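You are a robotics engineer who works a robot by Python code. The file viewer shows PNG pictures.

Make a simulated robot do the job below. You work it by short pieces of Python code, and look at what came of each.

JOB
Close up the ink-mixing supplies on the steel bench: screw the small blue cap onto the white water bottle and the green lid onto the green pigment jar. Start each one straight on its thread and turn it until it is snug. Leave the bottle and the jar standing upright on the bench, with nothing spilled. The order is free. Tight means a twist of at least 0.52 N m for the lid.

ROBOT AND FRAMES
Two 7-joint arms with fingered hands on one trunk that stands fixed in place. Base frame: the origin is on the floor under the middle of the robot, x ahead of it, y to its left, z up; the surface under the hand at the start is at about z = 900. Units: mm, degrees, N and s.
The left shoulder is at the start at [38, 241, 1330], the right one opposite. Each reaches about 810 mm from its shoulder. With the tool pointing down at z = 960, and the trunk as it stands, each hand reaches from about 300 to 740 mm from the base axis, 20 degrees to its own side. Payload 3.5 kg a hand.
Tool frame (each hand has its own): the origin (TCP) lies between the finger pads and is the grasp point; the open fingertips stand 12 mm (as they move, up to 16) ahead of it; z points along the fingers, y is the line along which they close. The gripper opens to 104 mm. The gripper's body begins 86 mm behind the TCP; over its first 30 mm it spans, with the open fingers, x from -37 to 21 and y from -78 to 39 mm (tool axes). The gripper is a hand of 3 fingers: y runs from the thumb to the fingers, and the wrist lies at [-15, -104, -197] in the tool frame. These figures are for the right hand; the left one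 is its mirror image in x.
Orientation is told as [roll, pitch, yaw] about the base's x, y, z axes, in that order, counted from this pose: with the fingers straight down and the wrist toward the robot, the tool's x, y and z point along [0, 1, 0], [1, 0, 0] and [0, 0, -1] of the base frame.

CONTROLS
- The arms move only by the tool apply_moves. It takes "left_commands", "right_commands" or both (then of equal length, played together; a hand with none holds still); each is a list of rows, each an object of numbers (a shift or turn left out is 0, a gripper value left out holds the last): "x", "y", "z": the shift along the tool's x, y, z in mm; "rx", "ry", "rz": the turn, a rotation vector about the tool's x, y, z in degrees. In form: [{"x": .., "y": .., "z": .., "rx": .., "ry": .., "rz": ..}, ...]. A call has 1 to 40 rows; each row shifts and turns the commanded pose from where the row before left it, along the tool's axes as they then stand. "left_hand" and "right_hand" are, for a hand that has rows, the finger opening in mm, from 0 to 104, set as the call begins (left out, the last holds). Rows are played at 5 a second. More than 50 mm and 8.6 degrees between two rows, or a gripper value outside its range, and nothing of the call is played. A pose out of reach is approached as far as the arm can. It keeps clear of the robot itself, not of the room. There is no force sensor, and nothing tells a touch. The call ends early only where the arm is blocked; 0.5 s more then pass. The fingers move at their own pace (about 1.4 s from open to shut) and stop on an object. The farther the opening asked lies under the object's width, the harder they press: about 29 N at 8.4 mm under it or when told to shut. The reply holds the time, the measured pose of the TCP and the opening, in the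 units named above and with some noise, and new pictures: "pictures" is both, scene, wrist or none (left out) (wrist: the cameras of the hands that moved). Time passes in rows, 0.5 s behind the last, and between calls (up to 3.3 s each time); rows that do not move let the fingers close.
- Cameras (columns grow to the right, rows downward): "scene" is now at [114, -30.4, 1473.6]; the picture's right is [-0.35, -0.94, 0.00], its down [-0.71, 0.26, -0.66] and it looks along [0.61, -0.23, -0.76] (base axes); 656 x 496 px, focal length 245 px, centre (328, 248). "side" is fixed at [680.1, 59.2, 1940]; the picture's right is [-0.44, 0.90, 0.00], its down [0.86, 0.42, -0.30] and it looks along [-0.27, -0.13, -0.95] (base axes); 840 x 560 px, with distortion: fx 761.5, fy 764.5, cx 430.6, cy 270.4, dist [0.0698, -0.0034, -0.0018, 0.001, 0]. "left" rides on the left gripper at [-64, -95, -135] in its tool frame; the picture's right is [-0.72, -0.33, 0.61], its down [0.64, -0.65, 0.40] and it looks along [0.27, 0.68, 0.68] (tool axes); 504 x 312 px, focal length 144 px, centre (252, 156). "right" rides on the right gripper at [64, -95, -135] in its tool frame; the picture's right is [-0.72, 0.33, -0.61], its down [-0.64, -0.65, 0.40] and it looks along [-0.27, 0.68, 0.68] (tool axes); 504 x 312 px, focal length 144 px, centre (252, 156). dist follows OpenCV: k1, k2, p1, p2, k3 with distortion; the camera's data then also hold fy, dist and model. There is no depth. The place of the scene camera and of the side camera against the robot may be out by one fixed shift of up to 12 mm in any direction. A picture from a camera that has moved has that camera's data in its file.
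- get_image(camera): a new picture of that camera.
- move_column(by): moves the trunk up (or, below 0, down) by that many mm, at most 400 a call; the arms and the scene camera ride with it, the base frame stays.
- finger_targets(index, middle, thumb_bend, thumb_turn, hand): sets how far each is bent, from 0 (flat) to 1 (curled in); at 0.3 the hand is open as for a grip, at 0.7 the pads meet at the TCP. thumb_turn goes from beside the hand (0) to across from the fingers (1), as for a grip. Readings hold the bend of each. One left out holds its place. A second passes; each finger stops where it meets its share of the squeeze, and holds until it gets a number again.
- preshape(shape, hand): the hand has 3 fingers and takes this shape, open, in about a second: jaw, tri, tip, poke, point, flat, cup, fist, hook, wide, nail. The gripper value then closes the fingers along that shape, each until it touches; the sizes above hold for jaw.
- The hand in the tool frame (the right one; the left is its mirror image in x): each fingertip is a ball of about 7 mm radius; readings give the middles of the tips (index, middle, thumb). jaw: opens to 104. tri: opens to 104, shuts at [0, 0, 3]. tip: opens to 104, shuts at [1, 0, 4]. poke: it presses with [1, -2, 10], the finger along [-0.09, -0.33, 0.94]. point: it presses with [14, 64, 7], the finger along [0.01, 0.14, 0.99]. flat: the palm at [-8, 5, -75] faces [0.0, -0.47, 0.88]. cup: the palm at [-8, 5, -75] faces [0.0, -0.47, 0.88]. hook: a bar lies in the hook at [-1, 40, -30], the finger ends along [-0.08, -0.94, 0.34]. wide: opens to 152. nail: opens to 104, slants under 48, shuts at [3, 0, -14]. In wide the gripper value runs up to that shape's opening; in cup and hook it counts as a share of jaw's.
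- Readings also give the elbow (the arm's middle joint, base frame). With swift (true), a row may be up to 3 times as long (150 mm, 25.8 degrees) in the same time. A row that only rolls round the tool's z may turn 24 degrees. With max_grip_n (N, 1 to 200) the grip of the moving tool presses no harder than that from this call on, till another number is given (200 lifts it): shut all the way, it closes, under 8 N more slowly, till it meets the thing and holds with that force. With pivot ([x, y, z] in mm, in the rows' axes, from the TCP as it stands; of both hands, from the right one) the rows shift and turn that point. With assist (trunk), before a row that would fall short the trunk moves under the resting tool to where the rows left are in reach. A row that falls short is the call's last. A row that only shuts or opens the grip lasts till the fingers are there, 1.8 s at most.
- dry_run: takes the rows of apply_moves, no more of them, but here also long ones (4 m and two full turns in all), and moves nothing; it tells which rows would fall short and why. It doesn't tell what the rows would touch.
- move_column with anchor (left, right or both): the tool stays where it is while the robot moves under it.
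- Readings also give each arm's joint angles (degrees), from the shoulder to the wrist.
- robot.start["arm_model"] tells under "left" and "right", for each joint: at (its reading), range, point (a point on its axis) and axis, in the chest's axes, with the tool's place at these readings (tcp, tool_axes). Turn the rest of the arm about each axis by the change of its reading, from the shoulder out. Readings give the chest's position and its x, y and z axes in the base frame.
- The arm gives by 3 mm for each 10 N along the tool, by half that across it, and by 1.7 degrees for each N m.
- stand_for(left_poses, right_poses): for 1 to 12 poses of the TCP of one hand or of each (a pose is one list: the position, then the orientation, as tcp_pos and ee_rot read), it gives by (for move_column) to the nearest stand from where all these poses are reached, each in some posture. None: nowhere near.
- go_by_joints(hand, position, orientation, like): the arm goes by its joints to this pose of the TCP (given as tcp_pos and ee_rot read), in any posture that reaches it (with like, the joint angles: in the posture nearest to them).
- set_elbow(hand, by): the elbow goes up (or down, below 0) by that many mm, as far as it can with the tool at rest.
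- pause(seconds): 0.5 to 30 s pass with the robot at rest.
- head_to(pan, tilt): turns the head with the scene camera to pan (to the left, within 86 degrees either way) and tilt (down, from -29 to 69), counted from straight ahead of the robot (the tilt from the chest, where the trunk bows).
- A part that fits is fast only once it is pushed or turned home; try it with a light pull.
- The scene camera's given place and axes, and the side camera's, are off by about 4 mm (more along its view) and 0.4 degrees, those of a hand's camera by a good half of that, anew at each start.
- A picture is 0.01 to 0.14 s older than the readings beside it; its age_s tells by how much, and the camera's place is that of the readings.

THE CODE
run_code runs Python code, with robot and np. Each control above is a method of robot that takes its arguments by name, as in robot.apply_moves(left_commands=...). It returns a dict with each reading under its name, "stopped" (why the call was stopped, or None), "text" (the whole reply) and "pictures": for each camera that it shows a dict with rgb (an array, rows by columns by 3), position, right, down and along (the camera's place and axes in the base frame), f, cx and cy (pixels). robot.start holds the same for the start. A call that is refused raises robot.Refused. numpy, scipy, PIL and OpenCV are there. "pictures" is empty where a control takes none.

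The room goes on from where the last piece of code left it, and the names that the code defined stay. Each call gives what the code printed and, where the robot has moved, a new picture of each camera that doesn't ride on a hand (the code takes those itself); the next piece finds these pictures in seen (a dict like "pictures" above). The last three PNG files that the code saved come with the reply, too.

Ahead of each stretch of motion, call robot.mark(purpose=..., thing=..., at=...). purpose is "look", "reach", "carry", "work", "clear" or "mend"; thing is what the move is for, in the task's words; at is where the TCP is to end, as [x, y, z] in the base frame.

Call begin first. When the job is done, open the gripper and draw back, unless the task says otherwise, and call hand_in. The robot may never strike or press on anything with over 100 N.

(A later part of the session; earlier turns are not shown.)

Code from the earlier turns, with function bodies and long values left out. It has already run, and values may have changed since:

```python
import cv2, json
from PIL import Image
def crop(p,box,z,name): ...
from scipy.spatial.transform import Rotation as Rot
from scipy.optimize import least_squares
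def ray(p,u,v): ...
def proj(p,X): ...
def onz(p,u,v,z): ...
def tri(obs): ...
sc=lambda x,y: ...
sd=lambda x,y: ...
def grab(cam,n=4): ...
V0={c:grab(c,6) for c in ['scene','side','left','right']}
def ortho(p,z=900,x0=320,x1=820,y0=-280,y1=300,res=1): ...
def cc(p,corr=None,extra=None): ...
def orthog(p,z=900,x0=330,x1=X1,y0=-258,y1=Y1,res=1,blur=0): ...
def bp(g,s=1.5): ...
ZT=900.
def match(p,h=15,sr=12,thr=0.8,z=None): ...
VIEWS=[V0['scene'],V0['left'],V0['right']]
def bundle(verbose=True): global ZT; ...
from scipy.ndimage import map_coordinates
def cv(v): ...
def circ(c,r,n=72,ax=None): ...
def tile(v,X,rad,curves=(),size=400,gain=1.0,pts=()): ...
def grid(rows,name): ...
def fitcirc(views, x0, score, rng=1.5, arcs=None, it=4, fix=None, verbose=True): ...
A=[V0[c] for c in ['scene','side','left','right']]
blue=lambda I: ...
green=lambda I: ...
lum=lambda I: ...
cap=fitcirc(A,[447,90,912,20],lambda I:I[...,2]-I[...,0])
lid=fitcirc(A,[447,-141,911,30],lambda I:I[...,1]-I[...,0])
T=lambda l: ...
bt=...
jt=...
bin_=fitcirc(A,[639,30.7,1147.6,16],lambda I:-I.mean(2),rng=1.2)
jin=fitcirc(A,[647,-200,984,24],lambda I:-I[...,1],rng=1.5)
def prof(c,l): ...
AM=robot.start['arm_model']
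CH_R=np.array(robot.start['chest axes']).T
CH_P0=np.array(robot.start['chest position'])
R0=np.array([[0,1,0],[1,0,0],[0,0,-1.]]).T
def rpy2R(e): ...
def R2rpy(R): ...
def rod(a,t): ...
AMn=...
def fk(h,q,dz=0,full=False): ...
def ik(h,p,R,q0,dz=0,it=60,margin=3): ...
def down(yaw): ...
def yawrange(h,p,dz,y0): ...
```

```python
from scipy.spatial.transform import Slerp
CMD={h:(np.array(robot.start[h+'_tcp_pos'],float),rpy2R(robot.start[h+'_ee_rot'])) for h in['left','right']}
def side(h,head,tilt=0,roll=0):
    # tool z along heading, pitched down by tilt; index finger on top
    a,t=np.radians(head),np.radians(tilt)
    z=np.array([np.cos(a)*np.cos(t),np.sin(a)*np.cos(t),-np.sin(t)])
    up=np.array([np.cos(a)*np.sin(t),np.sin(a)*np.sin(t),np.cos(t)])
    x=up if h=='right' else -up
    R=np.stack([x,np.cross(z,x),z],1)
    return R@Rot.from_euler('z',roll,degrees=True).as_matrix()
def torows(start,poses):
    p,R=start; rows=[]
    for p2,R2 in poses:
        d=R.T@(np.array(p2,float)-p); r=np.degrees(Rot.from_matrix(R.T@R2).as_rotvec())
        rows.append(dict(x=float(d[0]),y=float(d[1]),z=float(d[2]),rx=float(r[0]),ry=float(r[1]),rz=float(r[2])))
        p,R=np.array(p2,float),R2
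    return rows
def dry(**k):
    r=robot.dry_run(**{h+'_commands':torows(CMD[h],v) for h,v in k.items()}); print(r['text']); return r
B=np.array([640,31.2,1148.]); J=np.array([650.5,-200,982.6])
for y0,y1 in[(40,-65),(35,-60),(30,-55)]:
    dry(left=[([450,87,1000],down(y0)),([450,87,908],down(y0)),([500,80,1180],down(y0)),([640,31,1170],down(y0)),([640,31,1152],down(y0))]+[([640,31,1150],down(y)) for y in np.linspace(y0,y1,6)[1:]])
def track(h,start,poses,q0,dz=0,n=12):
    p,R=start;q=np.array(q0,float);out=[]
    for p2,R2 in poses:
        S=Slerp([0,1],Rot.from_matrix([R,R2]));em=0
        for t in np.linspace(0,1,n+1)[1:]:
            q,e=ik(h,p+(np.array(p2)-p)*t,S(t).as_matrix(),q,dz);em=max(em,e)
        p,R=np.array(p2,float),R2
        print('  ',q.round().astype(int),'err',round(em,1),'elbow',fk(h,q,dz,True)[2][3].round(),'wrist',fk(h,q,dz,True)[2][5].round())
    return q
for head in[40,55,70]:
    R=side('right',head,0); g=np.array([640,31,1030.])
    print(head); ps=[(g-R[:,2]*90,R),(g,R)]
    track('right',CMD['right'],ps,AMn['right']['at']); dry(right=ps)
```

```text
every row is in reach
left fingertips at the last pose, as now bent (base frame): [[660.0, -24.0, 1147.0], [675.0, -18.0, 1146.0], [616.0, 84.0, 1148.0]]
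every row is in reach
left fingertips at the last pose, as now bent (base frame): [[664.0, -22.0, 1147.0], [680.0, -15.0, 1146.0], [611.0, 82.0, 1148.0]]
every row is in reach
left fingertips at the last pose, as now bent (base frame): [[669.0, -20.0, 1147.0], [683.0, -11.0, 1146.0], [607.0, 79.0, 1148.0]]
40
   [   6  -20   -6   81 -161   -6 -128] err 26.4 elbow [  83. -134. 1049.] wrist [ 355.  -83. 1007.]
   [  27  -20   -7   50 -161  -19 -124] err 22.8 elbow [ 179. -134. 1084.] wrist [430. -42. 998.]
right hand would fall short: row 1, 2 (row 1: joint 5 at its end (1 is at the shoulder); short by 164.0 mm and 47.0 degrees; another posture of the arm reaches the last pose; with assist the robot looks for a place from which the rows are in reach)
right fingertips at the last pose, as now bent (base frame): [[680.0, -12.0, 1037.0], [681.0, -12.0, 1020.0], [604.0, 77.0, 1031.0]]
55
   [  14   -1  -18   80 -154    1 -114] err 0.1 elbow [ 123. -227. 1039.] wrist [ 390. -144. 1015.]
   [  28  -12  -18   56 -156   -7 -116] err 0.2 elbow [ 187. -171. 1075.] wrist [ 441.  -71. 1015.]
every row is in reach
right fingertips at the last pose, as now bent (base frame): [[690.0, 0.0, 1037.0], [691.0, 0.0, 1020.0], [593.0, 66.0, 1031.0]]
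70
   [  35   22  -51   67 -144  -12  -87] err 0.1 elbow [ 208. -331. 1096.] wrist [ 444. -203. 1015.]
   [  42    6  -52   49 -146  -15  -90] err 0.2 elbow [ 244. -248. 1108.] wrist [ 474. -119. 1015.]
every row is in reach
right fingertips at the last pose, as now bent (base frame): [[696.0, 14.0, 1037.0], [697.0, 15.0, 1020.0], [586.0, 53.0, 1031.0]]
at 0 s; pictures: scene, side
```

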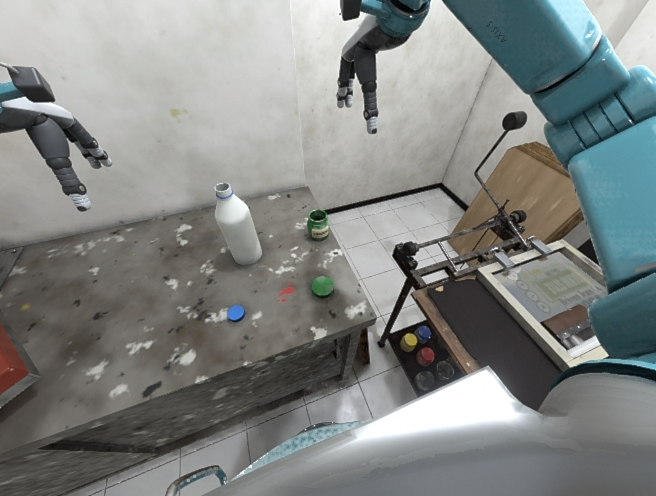

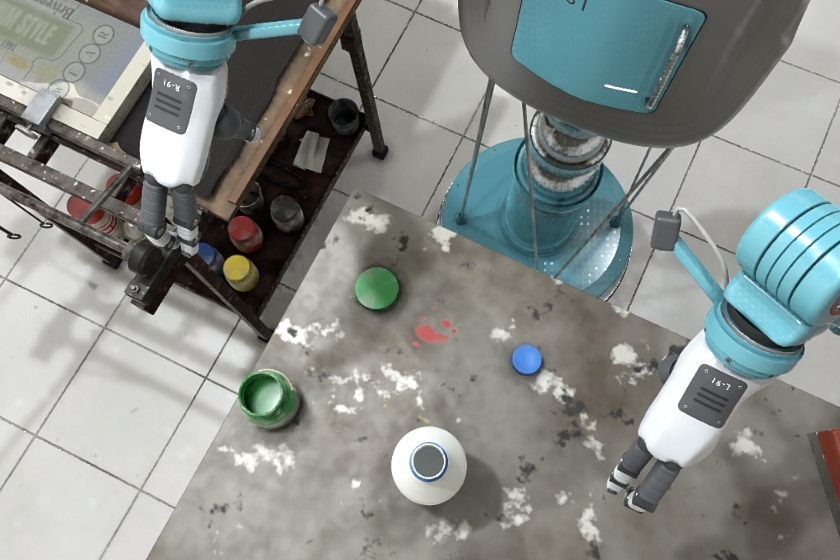

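```python
qL=[87,-6,-36,18,63,-75,-50]
for dz in[-150,-200,-250]:
  for head,tilt in[(-55,20),(-65,20),(-75,20),(-65,12),(-65,30)]:
    R=side('left',head,tilt); g=np.array([650.5,-200,935.])
    q,e=ik('left',g,R,[50,0,-20,50,40,-20,90],dz,200)
    pts=fk('left',q,dz,True)[2]
    print(dz,head,tilt,q.round().astype(int),round(e,1),'elbow',pts[3].round(),'wrist',pts[5].round(),'cam',(g+R@[-64,-95,-135]).round())
for head,tilt in[(-65,20),(-65,15)]:
    R=side('left',head,tilt)
    r=robot.stand_for(left_poses=[[650.5,-200,935.]+R2rpy(R).tolist()],right_poses=[[650.5,-200,985,0,0,y] for y in(20,-20,-65)]+[[450,-144,908,0,0,20]]); print(r['text'])
```

```text
-150 -55 20 [ 68 -20 -88  35 -14 -39 169] 3.6 elbow [ 286.  111. 1064.] wrist [ 454. -100.  990.] cam [ 512. -169. 1041.]
-150 -65 20 [ 57 -20 -54  35 -25 -22 139] 0.2 elbow [ 272.  116. 1033.] wrist [475. -71. 988.] cam [ 520. -145. 1041.]
-150 -75 20 [ 58 -20 -44  30  13 -11  90] 0.2 elbow [ 278.  119. 1040.] wrist [500. -43. 988.] cam [ 532. -123. 1041.]
-150 -65 12 [ 56 -20 -55  32 -51 -17 169] 2.2 elbow [ 268.  116. 1028.] wrist [472. -65. 963.] cam [ 514. -133. 1026.]
-150 -65 30 [ 64 -20 -62  35  -4 -32 125] 0.1 elbow [ 284.  114. 1057.] wrist [ 480.  -82. 1021.] cam [ 529. -163. 1058.]
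-200 -55 20 [ 62 -20 -62  44 -21 -42 146] 0.0 elbow [280. 114. 999.] wrist [ 456. -104.  988.] cam [ 512. -169. 1041.]
-200 -65 20 [ 55 -20 -43  47 -15 -30 118] 0.2 elbow [270. 119. 978.] wrist [475. -71. 988.] cam [ 520. -145. 1041.]
-200 -75 20 [ 56 -20 -34  43  12 -23  82] 0.2 elbow [275. 123. 982.] wrist [500. -43. 988.] cam [ 532. -123. 1041.]
-200 -65 12 [ 53 -20 -42  45 -29 -21 133] 0.0 elbow [264. 120. 968.] wrist [473. -66. 961.] cam [ 514. -133. 1026.]
-200 -65 30 [ 62 -20 -49  44  -4 -40 111] 0.1 elbow [ 285.  117. 1005.] wrist [ 480.  -82. 1021.] cam [ 529. -163. 1058.]
-250 -55 20 [ 63 -20 -55  51 -18 -48 135] 0.0 elbow [285. 116. 956.] wrist [ 456. -104.  988.] cam [ 512. -169. 1041.]
-250 -65 20 [ 58 -20 -41  53  -9 -37 111] 0.0 elbow [277. 120. 938.] wrist [475. -71. 988.] cam [ 520. -145. 1041.]
-250 -75 20 [ 59 -19 -34  50  12 -31  84] 0.0 elbow [282. 126. 942.] wrist [500. -43. 988.] cam [ 532. -123. 1041.]
-250 -65 12 [ 54 -20 -39  53 -18 -28 119] 0.0 elbow [268. 121. 924.] wrist [473. -66. 961.] cam [ 514. -133. 1026.]
-250 -65 30 [ 65 -20 -46  49   0 -47 107] 0.0 elbow [292. 118. 969.] wrist [ 480.  -82. 1021.] cam [ 529. -163. 1058.]
by: -300.0
by: -300.0
at 0 s; pictures: scene, side
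```

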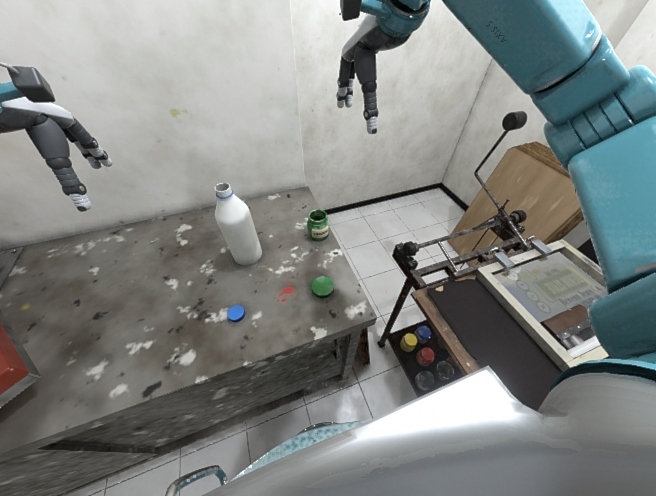

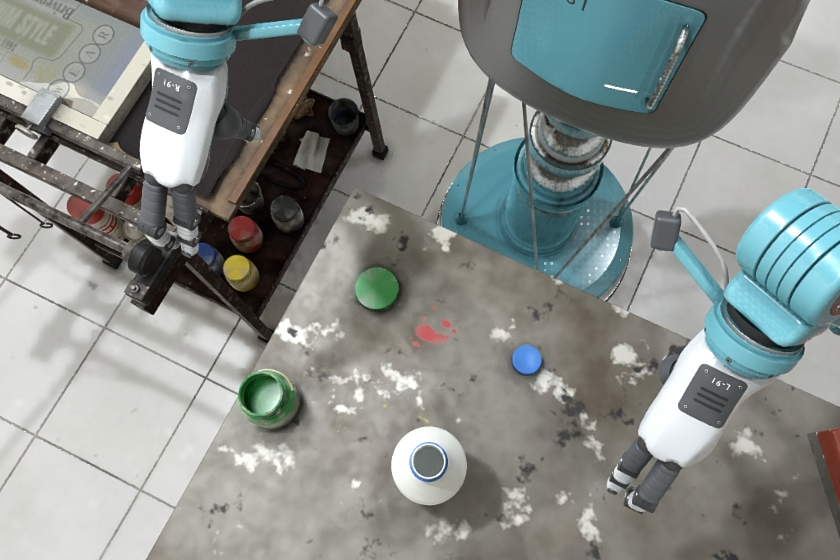

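```python
for p in [(520,-60),(500,-80),(500,-40),(530,-100),(540,-130),(480,-40),(470,-80)]:
    print(p,round(float(np.hypot(p[0]-640,p[1]-31))),yawrange('left',[*p,985],0,-20))
from scipy.interpolate import PchipInterpolator, CubicSpline
def path(start,wps,n=None,v=36,w=6.5,ramp=0.25):
    # smooth path through waypoints; returns poses, one per row
    Ps=np.array([start[0]]+[np.array(a[0],float) for a in wps]); Rs=Rot.from_matrix([start[1]]+[a[1] for a in wps])
    seg=np.maximum(np.linalg.norm(np.diff(Ps,axis=0),axis=1)/v,np.degrees((Rs[:-1].inv()*Rs[1:]).magnitude())/w)+1e-6
    s=np.concatenate([[0],np.cumsum(seg)])
    f=PchipInterpolator(s,Ps) if len(s)>2 else (lambda t:Ps[0]+(Ps[1]-Ps[0])*t/s[-1])
    S=Slerp(s,Rs)
    if n is None: n=max(1,int(np.ceil(s[-1]/(1-ramp))))
    tt=np.linspace(0,1,2001); vel=np.minimum(1,np.minimum(tt,1-tt)/max(ramp,1e-6)); u=np.cumsum(vel); u=(u-u[0])/(u[-1]-u[0])
    ts=np.clip(np.interp(np.arange(1,n+1)/n,tt,u)*s[-1],0,s[-1])
    return [(np.array(f(t)),S(t).as_matrix()) for t in ts]
def meas(r,h): return np.array(r[h+'_tcp_pos'],float),rpy2R(r[h+'_ee_rot'])
LOG=[]
def report(r,hs=('left','right')):
    print('t',r['t'],'stopped',r['stopped'],'chest',r.get('chest position'))
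    for h in hs:
        if h+'_tcp_pos' not in r: continue
        p,R=meas(r,h)
        print(h,p,r[h+'_ee_rot'],'dp',(p-CMD[h][0]).round(1),'drot',np.degrees(Rot.from_matrix(R@CMD[h][1].T).as_rotvec()).round(2),'open',r[h+'_opening'],'\n   tips',r[h+'_fingertips'],'q',r[h+'_joint angles'],'elbow',r[h+'_elbow'])
def go(left=None,right=None,**k):
    global LAST
    a={}; n=max(len(x) for x in(left,right) if x is not None)
    for h,x in(('left',left),('right',right)):
        if x is not None:
            x=list(x)+[x[-1]]*(n-len(x)); a[h+'_commands']=torows(CMD[h],x)
    r=robot.apply_moves(**a,**k)
    for h,x in(('left',left),('right',right)):
        if x is not None: CMD[h]=(np.array(x[-1][0],float),x[-1][1])
    LAST=r; LOG.append({k_:v for k_,v in r.items() if k_!='pictures'}); report(r)
    if r['stopped'] or 'short' in r['text']: print(r['text'])
    return r
def stepmax(h,ps):
    rs=torows(CMD[h],ps); return len(rs),round(max(np.linalg.norm([r['x'],r['y'],r['z']]) for r in rs),1),round(max(np.linalg.norm([r['rx'],r['ry'],r['rz']]) for r in rs),1)
RB=side('right',68,0); GB=np.array([640,31.2,1045.])
pr=path(CMD['right'],[(GB-RB[:,2]*85,RB)],v=38,w=7.2)
pl=path(CMD['left'],[([455,92,1040],down(8)),([450.7,86.5,965],down(10))],n=len(pr))
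print(stepmax('left',pl),stepmax('right',pr))
dry(left=pl,right=pr)
```

```text
(520, -60) 151 [(-105, [71, -12, -54, 21, 82, -76, -83]), (45, [66, -20, -77, 45, 21, -98, 106])]
(500, -80) 179 [(-110, [70, -13, -57, 24, 84, -77, -83]), (40, [63, -20, -76, 50, 18, -100, 104])]
(500, -40) 157 [(-120, [72, -13, -58, 18, 87, -84, -97]), (60, [65, -20, -75, 45, 22, -107, 118])]
(530, -100) 171 [(-90, [69, -14, -53, 26, 75, -66, -64]), (25, [72, -20, -90, 45, 34, -84, 96])]
(540, -130) 190 [(-80, [74, -20, -73, 15, 93, -55, -57]), (5, [67, -20, -78, 45, 22, -74, 74])]
(480, -40) 175 [(-130, [72, -12, -61, 22, 88, -89, -102]), (50, [47, -20, -52, 62, -14, -111, 96])]
(470, -80) 203 [(-125, [70, -15, -62, 24, 88, -84, -93]), (45, [59, -20, -73, 56, 12, -108, 108])]
(18, np.float64(26.2), np.float64(0.8)) (18, np.float64(25.2), np.float64(6.8))
every row is in reach
left fingertips at the last pose, as now bent (base frame): [[509.0, 90.0, 962.0], [507.0, 107.0, 961.0], [393.0, 76.0, 963.0]]
right fingertips at the last pose, as now bent (base frame): [[664.0, -67.0, 1052.0], [665.0, -66.0, 1035.0], [555.0, -24.0, 1046.0]]
at 0 s; pictures: scene, side
```

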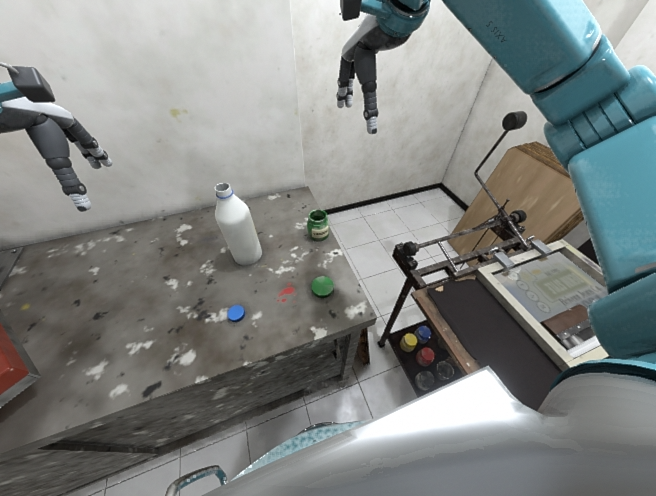

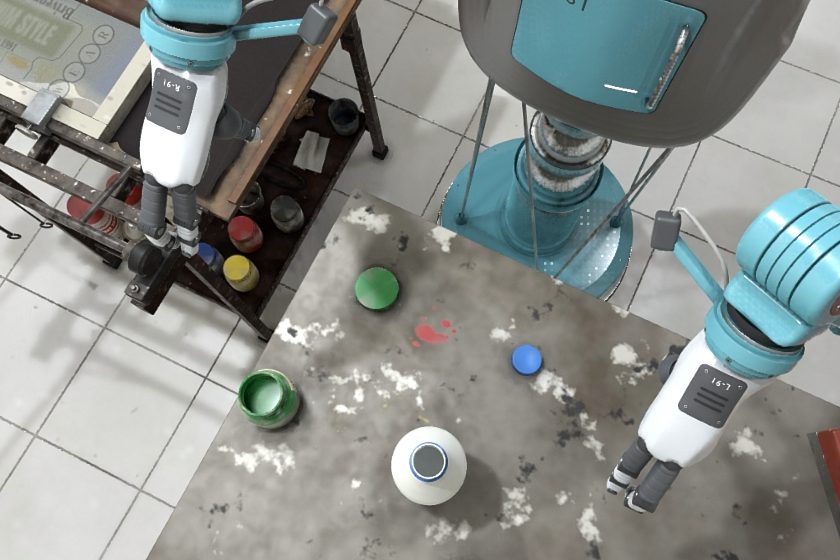

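```python
robot.mark(purpose='reach',thing='small blue cap (left hand) and white water bottle (right hand)',at=[450.7,86.5,916])
r=go(left=pl,right=pr,left_hand=60,right_hand=104)
V1={c:grab(c,4) for c in ['scene','side','left','right']}
Image.fromarray(np.concatenate([V1['left']['rgb'],V1['right']['rgb']],0)).resize((504*2,624*2),Image.BICUBIC).save('a.png')
```

```text
t 4.0 stopped None chest [18.0, 0.5, 1331.9]
left [450.4  86.1 965. ] [0.4, 0.1, 9.9] dp [-0.3 -0.4  0. ] drot [ 0.38  0.17 -0.1 ] open 60.4 
   tips [[-6.2, 37.0, 3.6], [10.5, 36.6, 3.2], [0.7, -38.1, 3.2]] q [51.8, 26.0, -75.7, 108.8, 16.8, -92.5, 83.1] elbow [257.3, 352.6, 1152.1]
right [ 610.2  -47.2 1047.4] [90.0, 0.1, -22.0] dp [2.  0.4 2.4] drot [ 0.04  0.09 -0.  ] open 103.4 
   tips [[6.6, 57.7, 3.2], [-11.5, 58.4, 3.7], [-0.3, -59.1, 1.5]] q [31.4, 18.7, -42.7, 72.1, -147.6, -5.9, -90.0] elbow [197.7, -317.0, 1084.1]
at 4 s; pictures: scene, side, a.png
```

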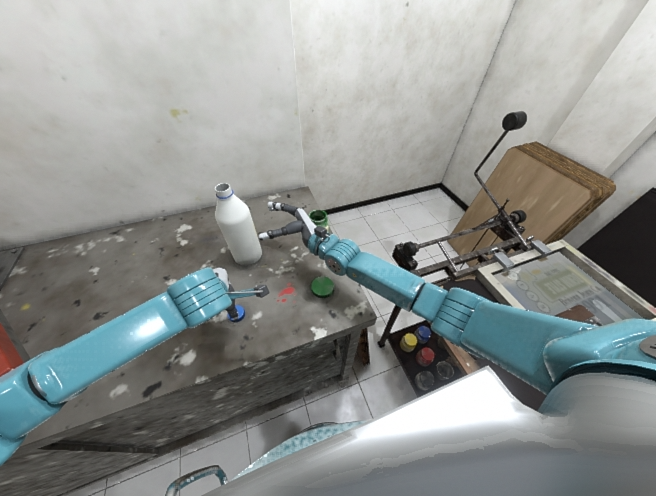

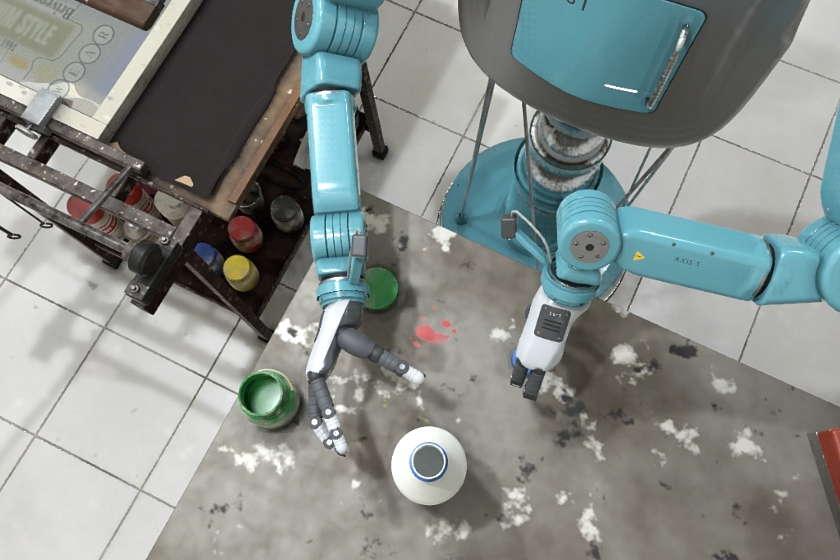

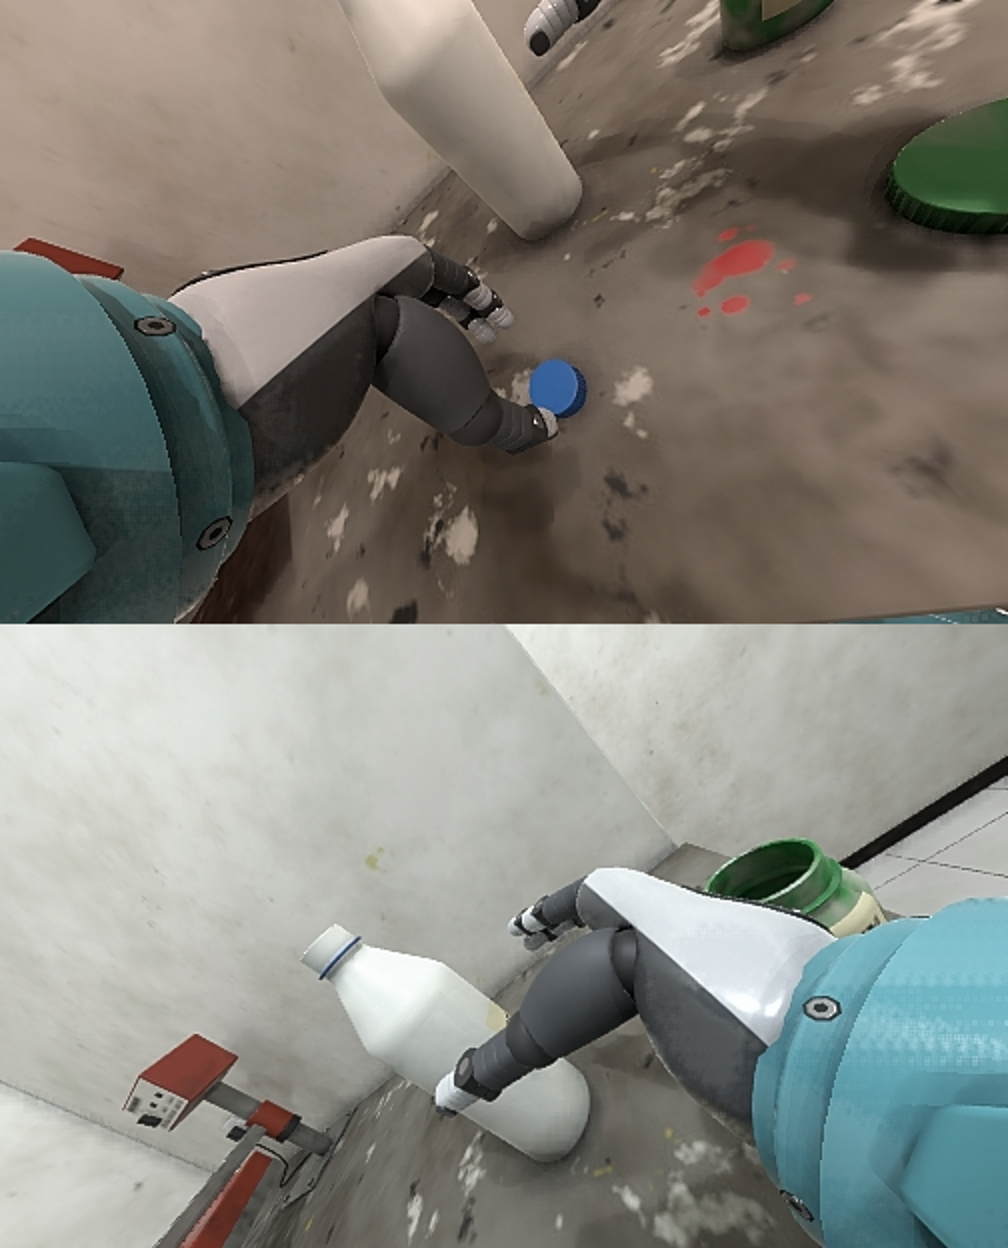

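```python
VIEWS+= [V1['left'],V1['right']]
for it in range(2):
    for v in VIEWS: v['m']=match(v,thr=0.78)
    bundle()
A=[V0[c] for c in ['scene','side','left','right']]
cap=fitcirc(A+[V1['left']],cap,lambda I:I[...,2]-I[...,0])
cap2=fitcirc(A+[V1['left']],cap,lambda I:I[...,2])
lid=fitcirc(A,lid,lambda I:I[...,1]-I[...,0])
bin_=fitcirc(A,bin_,lambda I:-I.mean(2),rng=1.2)
body=fitcirc([A[1]],[639,30.7,1090,41],lum,fix=[2],rng=2.5)
jin=fitcirc(A,jin,lambda I:-I[...,1],rng=1.5)
for h in['left','right']:
    p,R=meas(r,h); print(h,V1[h]['position']-(p+R@[64 if h=='right' else -64,-95,-135]))
grid([[tile(V1['left'],cap[:3],35,prof(cap,[(cap[2],cap[3]),(ZT,cap[3])]),450,1.3),tile(V1['left'],lid[:3],45,prof(lid,[(lid[2],lid[3]),(ZT,lid[3])]),450,1.3),tile(V1['right'],jin[:3],55,prof(jin,[(jin[2],jin[3]),(jin[2],28)]),450)],
[tile(V1['right'],bin_[:3],35,prof(bin_,[(bin_[2],17.5),(bin_[2]-17,20)]),450),tile(V1['right'],[640,31,1020],140,prof(bin_,[(1088,41),(1000,41),(ZT+8,41)]),450),tile(V1['left'],[640,31,1000],140,prof(bin_,[(1088,41),(1000,41),(ZT+8,41)]),450)]],'a.png')
```

```text
z 899.17 +- 0.75 shift [-3.  -3.9  5.1] [('scene', 72, np.float64(0.09)), ('left', 68, np.float64(0.08)), ('right', 61, np.float64(0.08)), ('left', 40, np.float64(0.18)), ('right', 10, np.float64(0.07))]
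scene [  4.01  -3.55 -10.64  -0.04  -0.13  -0.34] [1.35 1.31 1.31 0.09 0.1  0.09]
side [-3.7  -7.17 -0.74 -0.26 -0.07  0.27] [1.88 2.04 1.01 0.1  0.09 0.07]
left [ 1.62  0.85  1.03  0.07  0.11 -0.  ] [0.61 1.   1.03 0.07 0.07 0.06]
right [-0.22 -0.54  0.01  0.08 -0.11 -0.08] [0.77 0.72 1.17 0.06 0.08 0.08]
z 899.22 +- 0.75 shift [-2.9 -3.8  5.2] [('scene', 72, np.float64(0.09)), ('left', 68, np.float64(0.08)), ('right', 61, np.float64(0.08)), ('left', 40, np.float64(0.18)), ('right', 8, np.float64(0.04))]
scene [  3.97  -3.59 -10.65  -0.04  -0.14  -0.33] [1.37 1.31 1.32 0.09 0.1  0.09]
side [-3.72 -7.14 -0.81 -0.26 -0.06  0.27] [1.89 2.05 1.02 0.1  0.09 0.07]
left [ 1.54  0.82  1.05  0.07  0.11 -0.  ] [0.64 1.   1.04 0.07 0.07 0.06]
right [-0.22 -0.52 -0.02  0.09 -0.11 -0.07] [0.78 0.74 1.17 0.07 0.09 0.08]
[450.34  86.34 914.03  19.91] [(72, 0.2), (72, 0.0), (72, 0.1), (68, 0.1), (65, 0.2)]
[450.18  86.26 914.22  19.54] [(72, 0.2), (72, 0.1), (72, 0.2), (72, 0.1), (71, 0.2)]
[ 450.13 -143.92  912.73   30.55] [(72, 0.1), (72, 0.1), (21, 0.29), (72, 0.1)]
[ 639.38   30.8  1147.63   15.32] [(72, 0.3), (72, 0.25), (72, 0.2), (72, 0.2)]
[ 640.49   31.54 1090.     40.89] [(72, 0.09)]
[ 650.12 -199.76  982.8    24.7 ] [(72, 0.3), (62, 0.3), (72, 0.3), (65, 0.1)]
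left [ 0.08867419  0.76676148 -0.81551075]
right [-0.44934524 -0.67590787 -0.06570872]
at 4 s; pictures: a.png
```

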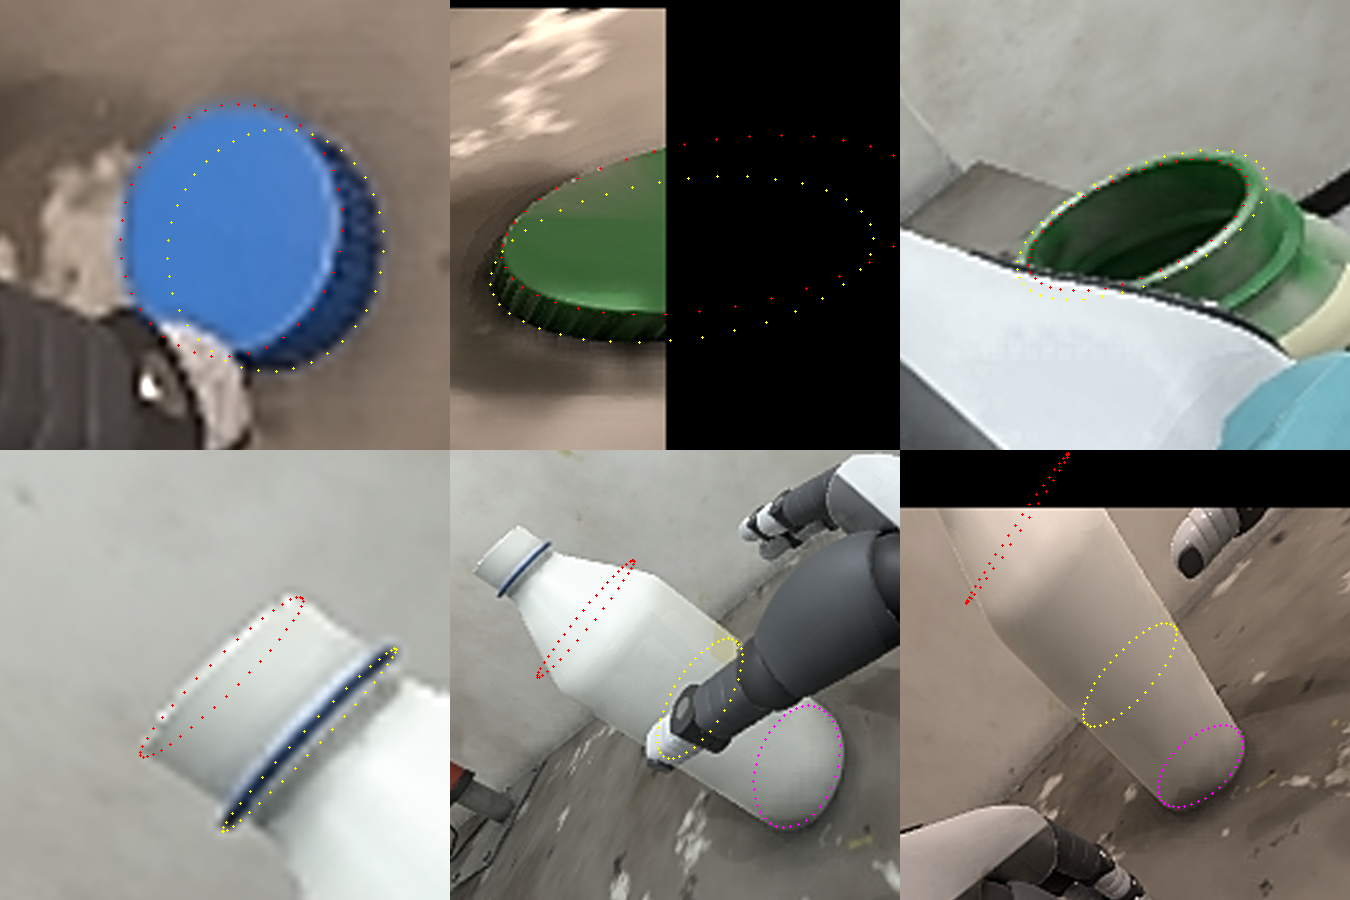

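```python
def camR(p): 
    R=np.stack([p['right'],p['down'],p['along']],1); U,_,Vt=np.linalg.svd(R); return U@Vt
# mount from the start data and the arm model
MNT={}
for h in['left','right']:
    p,R=fk(h,AMn[h]['at']); MNT[h]=(R.T@(V0[h]['position']-p),R.T@camR(V0[h])); print(h,MNT[h][0].round(2),MNT[h][1].T.round(4).tolist())
# symmetric mount
Mx=np.diag([-1,1,1.])
Rl=MNT['left'][1]; Rr=Mx@MNT['right'][1]@Mx
print('asym',np.degrees(Rot.from_matrix(Rl@Rr.T).as_rotvec()))
Rm=Rot.from_matrix([Rl,Rr]).mean().as_matrix()
MNT={'left':(np.array([-64,-95,-135.]),Rm),'right':(np.array([64,-95,-135.]),Mx@Rm@Mx)}
def campose(h,p=None):
    if p is None: p=robot.get_image(camera=h)['pictures'][h]
    R=camR(p)@MNT[h][1].T; return np.array(p['position'])-R@MNT[h][0],R
for h in['left','right']:
    for rr,V in((robot.start,V0),(r,V1)):
        p,R=campose(h,V[h]); pf,Rf=fk(h,rr[h+'_joint angles'],rr['chest position'][2]-CH_P0[2])
        print(h,'read',rr[h+'_tcp_pos'],rr[h+'_ee_rot'],'cam',p.round(1),R2rpy(R).round(2),'fk',pf.round(1),R2rpy(Rf).round(2))
print(r['pictures'],r['text'])
```

```text
left [ -64.55  -95.24 -135.05] [[-0.7198, -0.3253, 0.6132], [0.6395, -0.6543, 0.4037], [0.2699, 0.6827, 0.679]]
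right [  63.25  -95.58 -134.54] [[-0.7198, 0.327, -0.6123], [-0.6402, -0.6537, 0.4035], [-0.2683, 0.6824, 0.6799]]
asym [-0.06092026  0.04342937 -0.086944  ]
left read [533.1, 193.1, 1268.4] [0.0, 0.1, 0.0] cam [ 533.4  192.9 1268.4] [0.01 0.03 0.08] fk [ 533.8  193.7 1268.5] [0.   0.05 0.14]
left read [450.4, 86.1, 965.0] [0.4, 0.1, 9.9] cam [450.9  86.6 964.3] [ 0.29 -0.03  9.86] fk [450.9  87.  964.6] [0.26 0.01 9.86]
right read [516.1, -232.7, 1314.9] [0.0, 0.0, -0.2] cam [ 516.9 -233.5 1314.8] [ 0.04  0.05 -0.01] fk [ 517.6 -232.9 1315.2] [-0.06  0.03 -0.06]
right read [610.2, -47.2, 1047.4] [90.0, 0.1, -22.0] cam [ 609.7  -47.9 1047.2] [ 89.96   0.11 -22.  ] fk [ 609.9  -46.1 1046.9] [ 90.06   0.1  -21.98]
{} t: 4.0
left_tcp_pos: [450.4, 86.1, 965.0]
left_ee_rot: [0.4, 0.1, 9.9]
left_opening: 60.4
left_shape: jaw
left_bend: [0.47, 0.47, 0.47, 1.0]
left_fingertips: [[-6.2, 37.0, 3.6], [10.5, 36.6, 3.2], [0.7, -38.1, 3.2]]
left_joint angles: [51.8, 26.0, -75.7, 108.8, 16.8, -92.5, 83.1]
left_elbow: [257.3, 352.6, 1152.1]
right_tcp_pos: [610.2, -47.2, 1047.4]
right_ee_rot: [90.0, 0.1, -22.0]
right_opening: 103.4
right_shape: jaw
right_bend: [0.3, 0.3, 0.3, 0.97]
right_fingertips: [[6.6, 57.7, 3.2], [-11.5, 58.4, 3.7], [-0.3, -59.1, 1.5]]
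right_joint angles: [31.4, 18.7, -42.7, 72.1, -147.6, -5.9, -90.0]
right_elbow: [197.7, -317.0, 1084.1]
left joints allow a turn about the tool's z of: [230.0, -100.0]
right joints allow a turn about the tool's z of: [120.0, -40.0]
trunk travel left (down, up): [-425.0, 329.0]
chest position: [18.0, 0.5, 1331.9]
chest axes: [[0.9988, 0.0, -0.0491], [0.0, 1.0, -0.0001], [0.0491, 0.0001, 0.9988]]
head pan, tilt: [-20.5, 49.1]
at 4 s; pictures: none, as the robot has not moved
```

```python
CMD['left']=(np.array([450.7,86.4,964.6]),rpy2R([0.25,0.0,9.88]))
CMD['right']=(np.array([609.9,-47.5,1047.2]),rpy2R([90,0.1,-22.0]))
GB=np.array([639.8,31.1,1036.])+0.5*RB[:,1]
GC=np.array([450.3,86.3,912.])-down(10)[:,0]*1.0
pr=path(CMD['right'],[(GB,RB)],n=7,ramp=0.4); pl=path(CMD['left'],[(GC,down(10))],n=7,ramp=0.4)
robot.mark(purpose='reach',thing='small blue cap (left hand) and white water bottle (right hand)',at=GC.round(1).tolist())
r=go(left=pl,right=pr)
V2={c:grab(c,3) for c in ['side','left','right']}
for h in['left','right']:
    p,R=campose(h,V2[h]); print(h,p.round(1),R2rpy(R).round(2))
def tipcurves(r,h,pose=None):
    p,R=meas(r,h) if pose is None else pose
    return [circ(p+R@np.array(t),7,12) for t in r[h+'_fingertips']]
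grid([[tile(V2['left'],cap[:3],50,prof(cap,[(cap[2],cap[3]),(ZT,cap[3])])+tipcurves(r,'left'),500,1.3),tile(V2['side'],GB,90,prof(bin_,[(1072,41.5)])+tipcurves(r,'right'),500),tile(V2['right'],GB,120,prof(bin_,[(1072,41.5),(1147.6,17.5)]),500)]],'a.png')
```

```text
t 5.9 stopped None chest [17.9, 0.4, 1332.4]
left [451.2  84.6 912.7] [-0.3, -0.1, 10.0] dp [ 0.7 -0.7  0.7] drot [-0.28 -0.15 -0.  ] open 60.4 
   tips [[-6.2, 37.0, 3.6], [10.5, 36.6, 3.2], [0.7, -38.1, 3.2]] q [47.4, 24.8, -77.8, 101.8, 11.7, -84.8, 84.5] elbow [242.6, 342.5, 1135.6]
right [ 639.3   30.5 1035.2] [89.9, 0.1, -22.0] dp [-1.  -0.4 -0.8] drot [-0.06  0.13  0.  ] open 103.4 
   tips [[6.6, 57.7, 3.2], [-11.5, 58.4, 3.7], [-0.3, -59.1, 1.5]] q [40.2, 5.1, -48.4, 52.1, -139.5, -12.2, -99.4] elbow [237.0, -246.4, 1102.2]
left [451.2  83.9 913. ] [-0.28 -0.19  9.93]
right [ 640.    30.2 1034.3] [ 8.989e+01  6.000e-02 -2.199e+01]
at 6 s; pictures: scene, side, a.png
```

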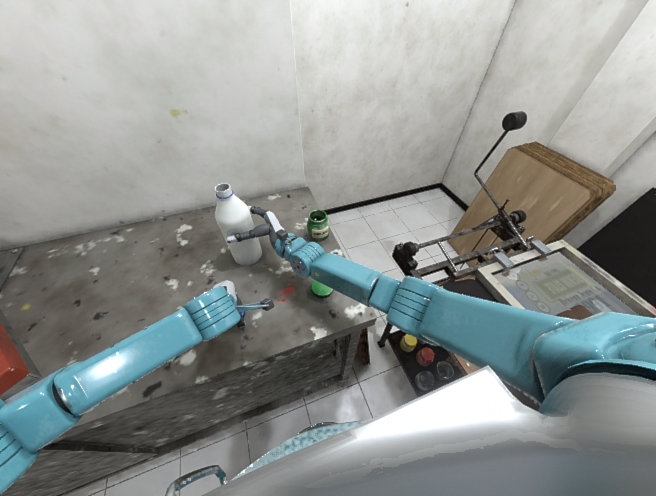

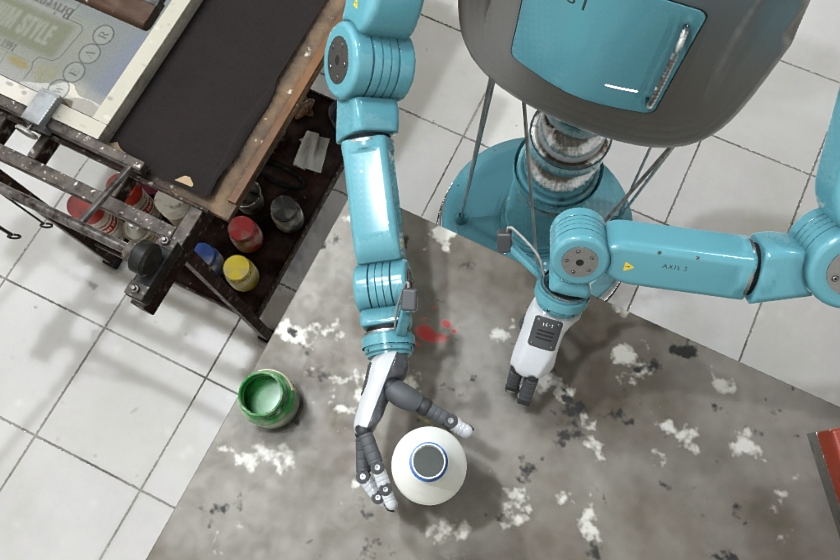

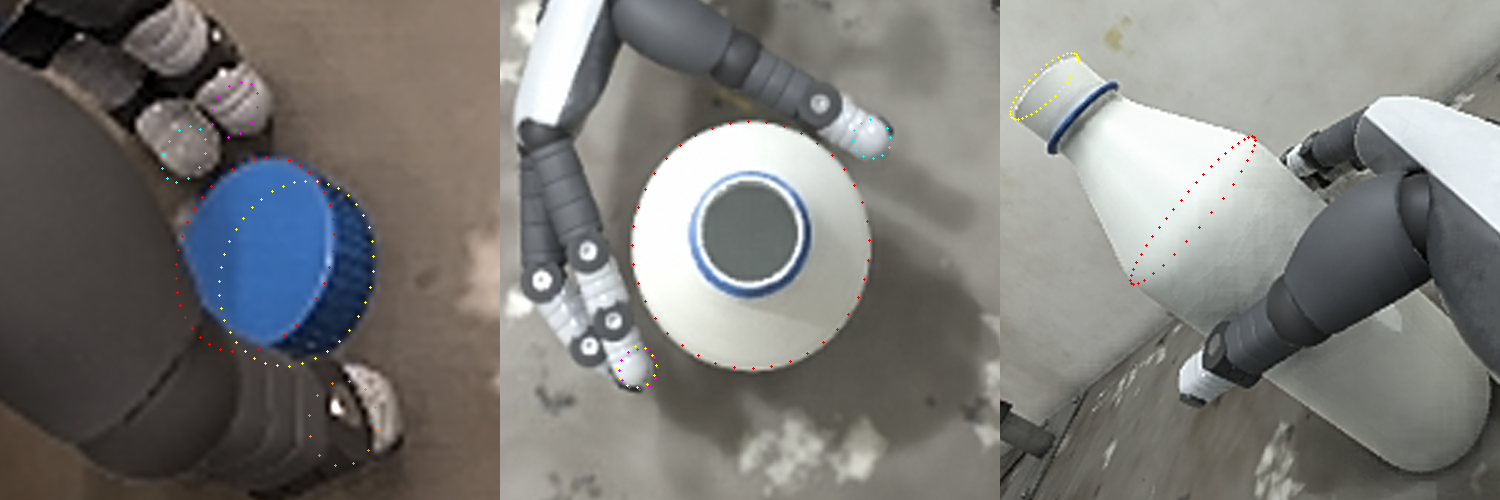

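```python
r=go(left=[CMD['left']],right=[CMD['right']],left_hand=0,right_hand=0,max_grip_n=18)
V3={c:grab(c,3) for c in ['scene','side','left','right']}
for h in['left','right']:
    p,R=campose(h,V3[h]); print(h,p.round(1),R2rpy(R).round(2),r[h+'_bend'])
b2=fitcirc([V3['side']],bin_,lambda I:-I.mean(2),rng=2.5,fix=[2]); b1=fitcirc([V2['side']],bin_,lambda I:-I.mean(2),rng=2.5,fix=[2])
grid([[tile(V3['left'],cap[:3],50,prof(cap,[(cap[2],cap[3]),(ZT,cap[3])])+tipcurves(r,'left'),500,1.3),tile(V3['side'],GB,90,prof(bin_,[(1072,41.5)])+tipcurves(r,'right'),500),tile(V3['right'],GB,120,prof(bin_,[(1072,41.5),(1147.6,17.5),(ZT+8,41)]),500)]],'a.png')
```

```text
t 7.7 stopped None chest [17.9, 0.5, 1332.4]
left [451.2  84.8 912.7] [-0.3, -0.1, 10.0] dp [ 0.7 -0.5  0.7] drot [-0.28 -0.15 -0.  ] open 31.5 
   tips [[-5.7, 20.5, 4.7], [11.4, 21.8, 4.4], [-0.3, -24.3, 3.3]] q [47.4, 24.9, -77.8, 101.8, 11.7, -84.8, 84.5] elbow [242.6, 342.5, 1135.6]
right [ 639.    30.8 1035.3] [89.9, 0.2, -21.9] dp [-1.3 -0.1 -0.7] drot [-0.02  0.22  0.1 ] open 77.3 
   tips [[6.1, 45.0, 3.8], [-10.8, 45.5, 4.2], [0.7, -46.9, 2.8]] q [40.2, 5.2, -48.4, 52.2, -139.5, -12.1, -99.3] elbow [237.0, -246.4, 1102.2]
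left [451.2  84.1 913. ] [-0.29 -0.19  9.93] [0.6, 0.59, 0.56, 1.0]
right [ 639.7   30.5 1034.4] [ 89.89   0.1  -21.94] [0.41, 0.41, 0.41, 0.99]
[ 639.6    30.98 1147.63   15.48] [(72, 0.1)]
[ 639.44   30.85 1147.63   15.53] [(72, 0.1)]
at 8 s; pictures: scene, side, a.png
```

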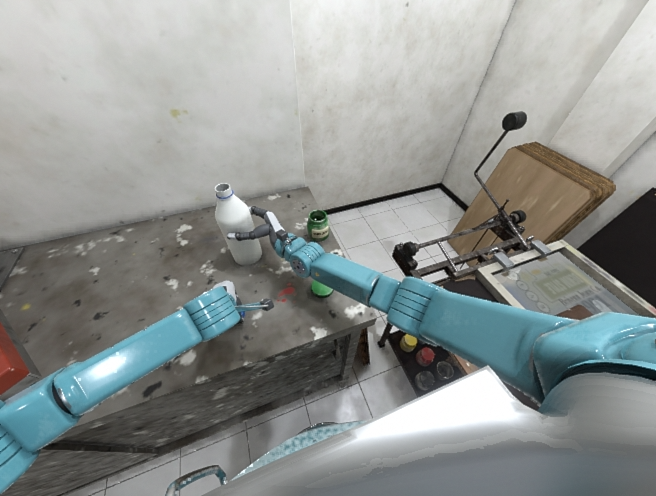

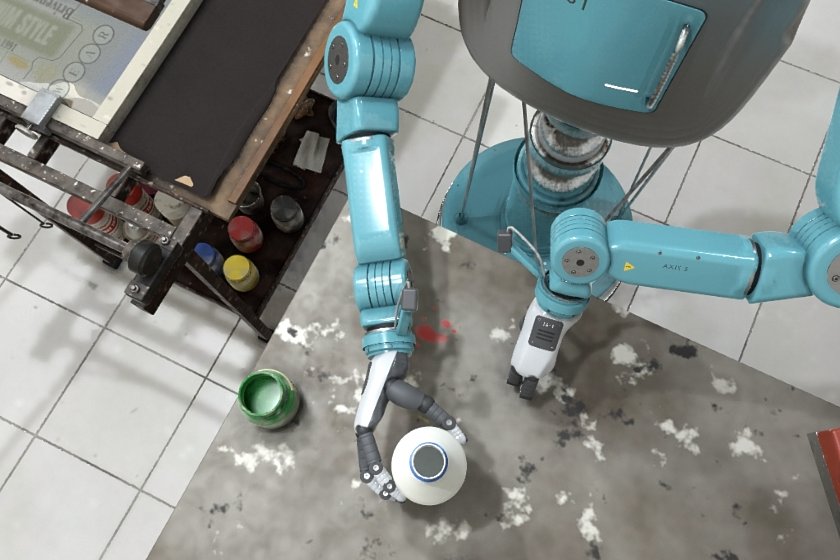

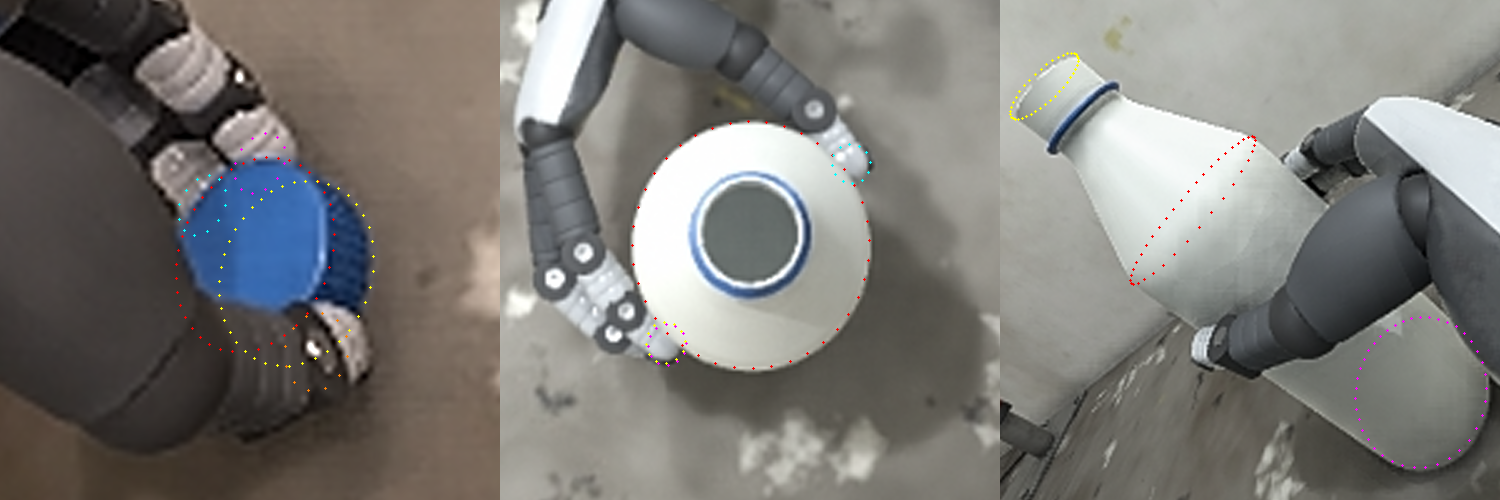

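```python
def toolview(v):
    # the view with its camera expressed in the tool frame (mount + fitted error)
    h=v['cam']; w=dict(v); w['position']=MNT[h][0].copy(); w['right'],w['down'],w['along']=MNT[h][1].T; w.pop('e',None); return w
def edges(v,P,S,rng=2.0,closed=True,minc=4):
    q=cv(v); uv=proj(q,P); t=np.roll(uv,-1,0)-np.roll(uv,1,0); nrm=np.stack([t[:,1],-t[:,0]],1); nrm/=np.linalg.norm(nrm,axis=1)[:,None]
    nrm*=np.sign(((uv-uv.mean(0))*nrm).sum(1))[:,None]
    ss=np.arange(-rng-.5,rng+.51,0.1); G=uv[:,None]+ss[None,:,None]*nrm[:,None]
    pr=map_coordinates(S,[G[...,1],G[...,0]],order=3,mode='nearest')
    g=pr[:,:-10]-pr[:,10:]; j=g.argmax(1); ok=(j>0)&(j<g.shape[1]-1)&(g.max(1)>minc)
    return q,ok,uv+ss[5:-5][j][:,None]*nrm,nrm
tv2,tv3=toolview(V2['left']),toolview(V3['left'])
p2,R2=campose('left',V2['left']); ct=R2.T@(cap[:3]-p2); print('cap in tool before',ct)
def cyl(c,r,h,ax=(0,0,1),n=48):
    ax=np.array(ax,float);ax/=np.linalg.norm(ax); return [circ(c,r,n,ax),circ(np.array(c)+ax*h,r,n,ax)]
grid([[tile(tv2,ct,35,cyl(ct,20,15),700,1.3),tile(tv3,ct,35,cyl(ct+[1.6,0,0],20,15),700,1.3)]],'a.png')
CT=np.array([3.5,-0.5,-1.1]); NECK=np.array([639.6,31.0,1147.6])
def at(c,z,yaw,ct=None):
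    R=down(yaw); ct=CT if ct is None else ct
    p=np.array([c[0],c[1],0.])-R@np.array([ct[0],ct[1],0]); p[2]=z; return p,R
pl=path(CMD['left'],[([455,85,975],down(12)),([505,75,1140],down(25)),([590,48,1190],down(35)),at(NECK,1172,38)],v=38)
print(stepmax('left',pl))
dry(left=pl+[at(NECK,1152,38)]+[at(NECK,1151,y) for y in np.linspace(38,-62,9)[1:]]);
```

```text
cap in tool before [ 2.50809513 -0.44234906 -1.03694937]
(14, np.float64(41.8), np.float64(3.7))
every row is in reach
left fingertips at the last pose, as now bent (base frame): [[641.0, 9.0, 1148.0], [657.0, 16.0, 1148.0], [625.0, 52.0, 1149.0]]
at 8 s; pictures: scene, side, a.png
```

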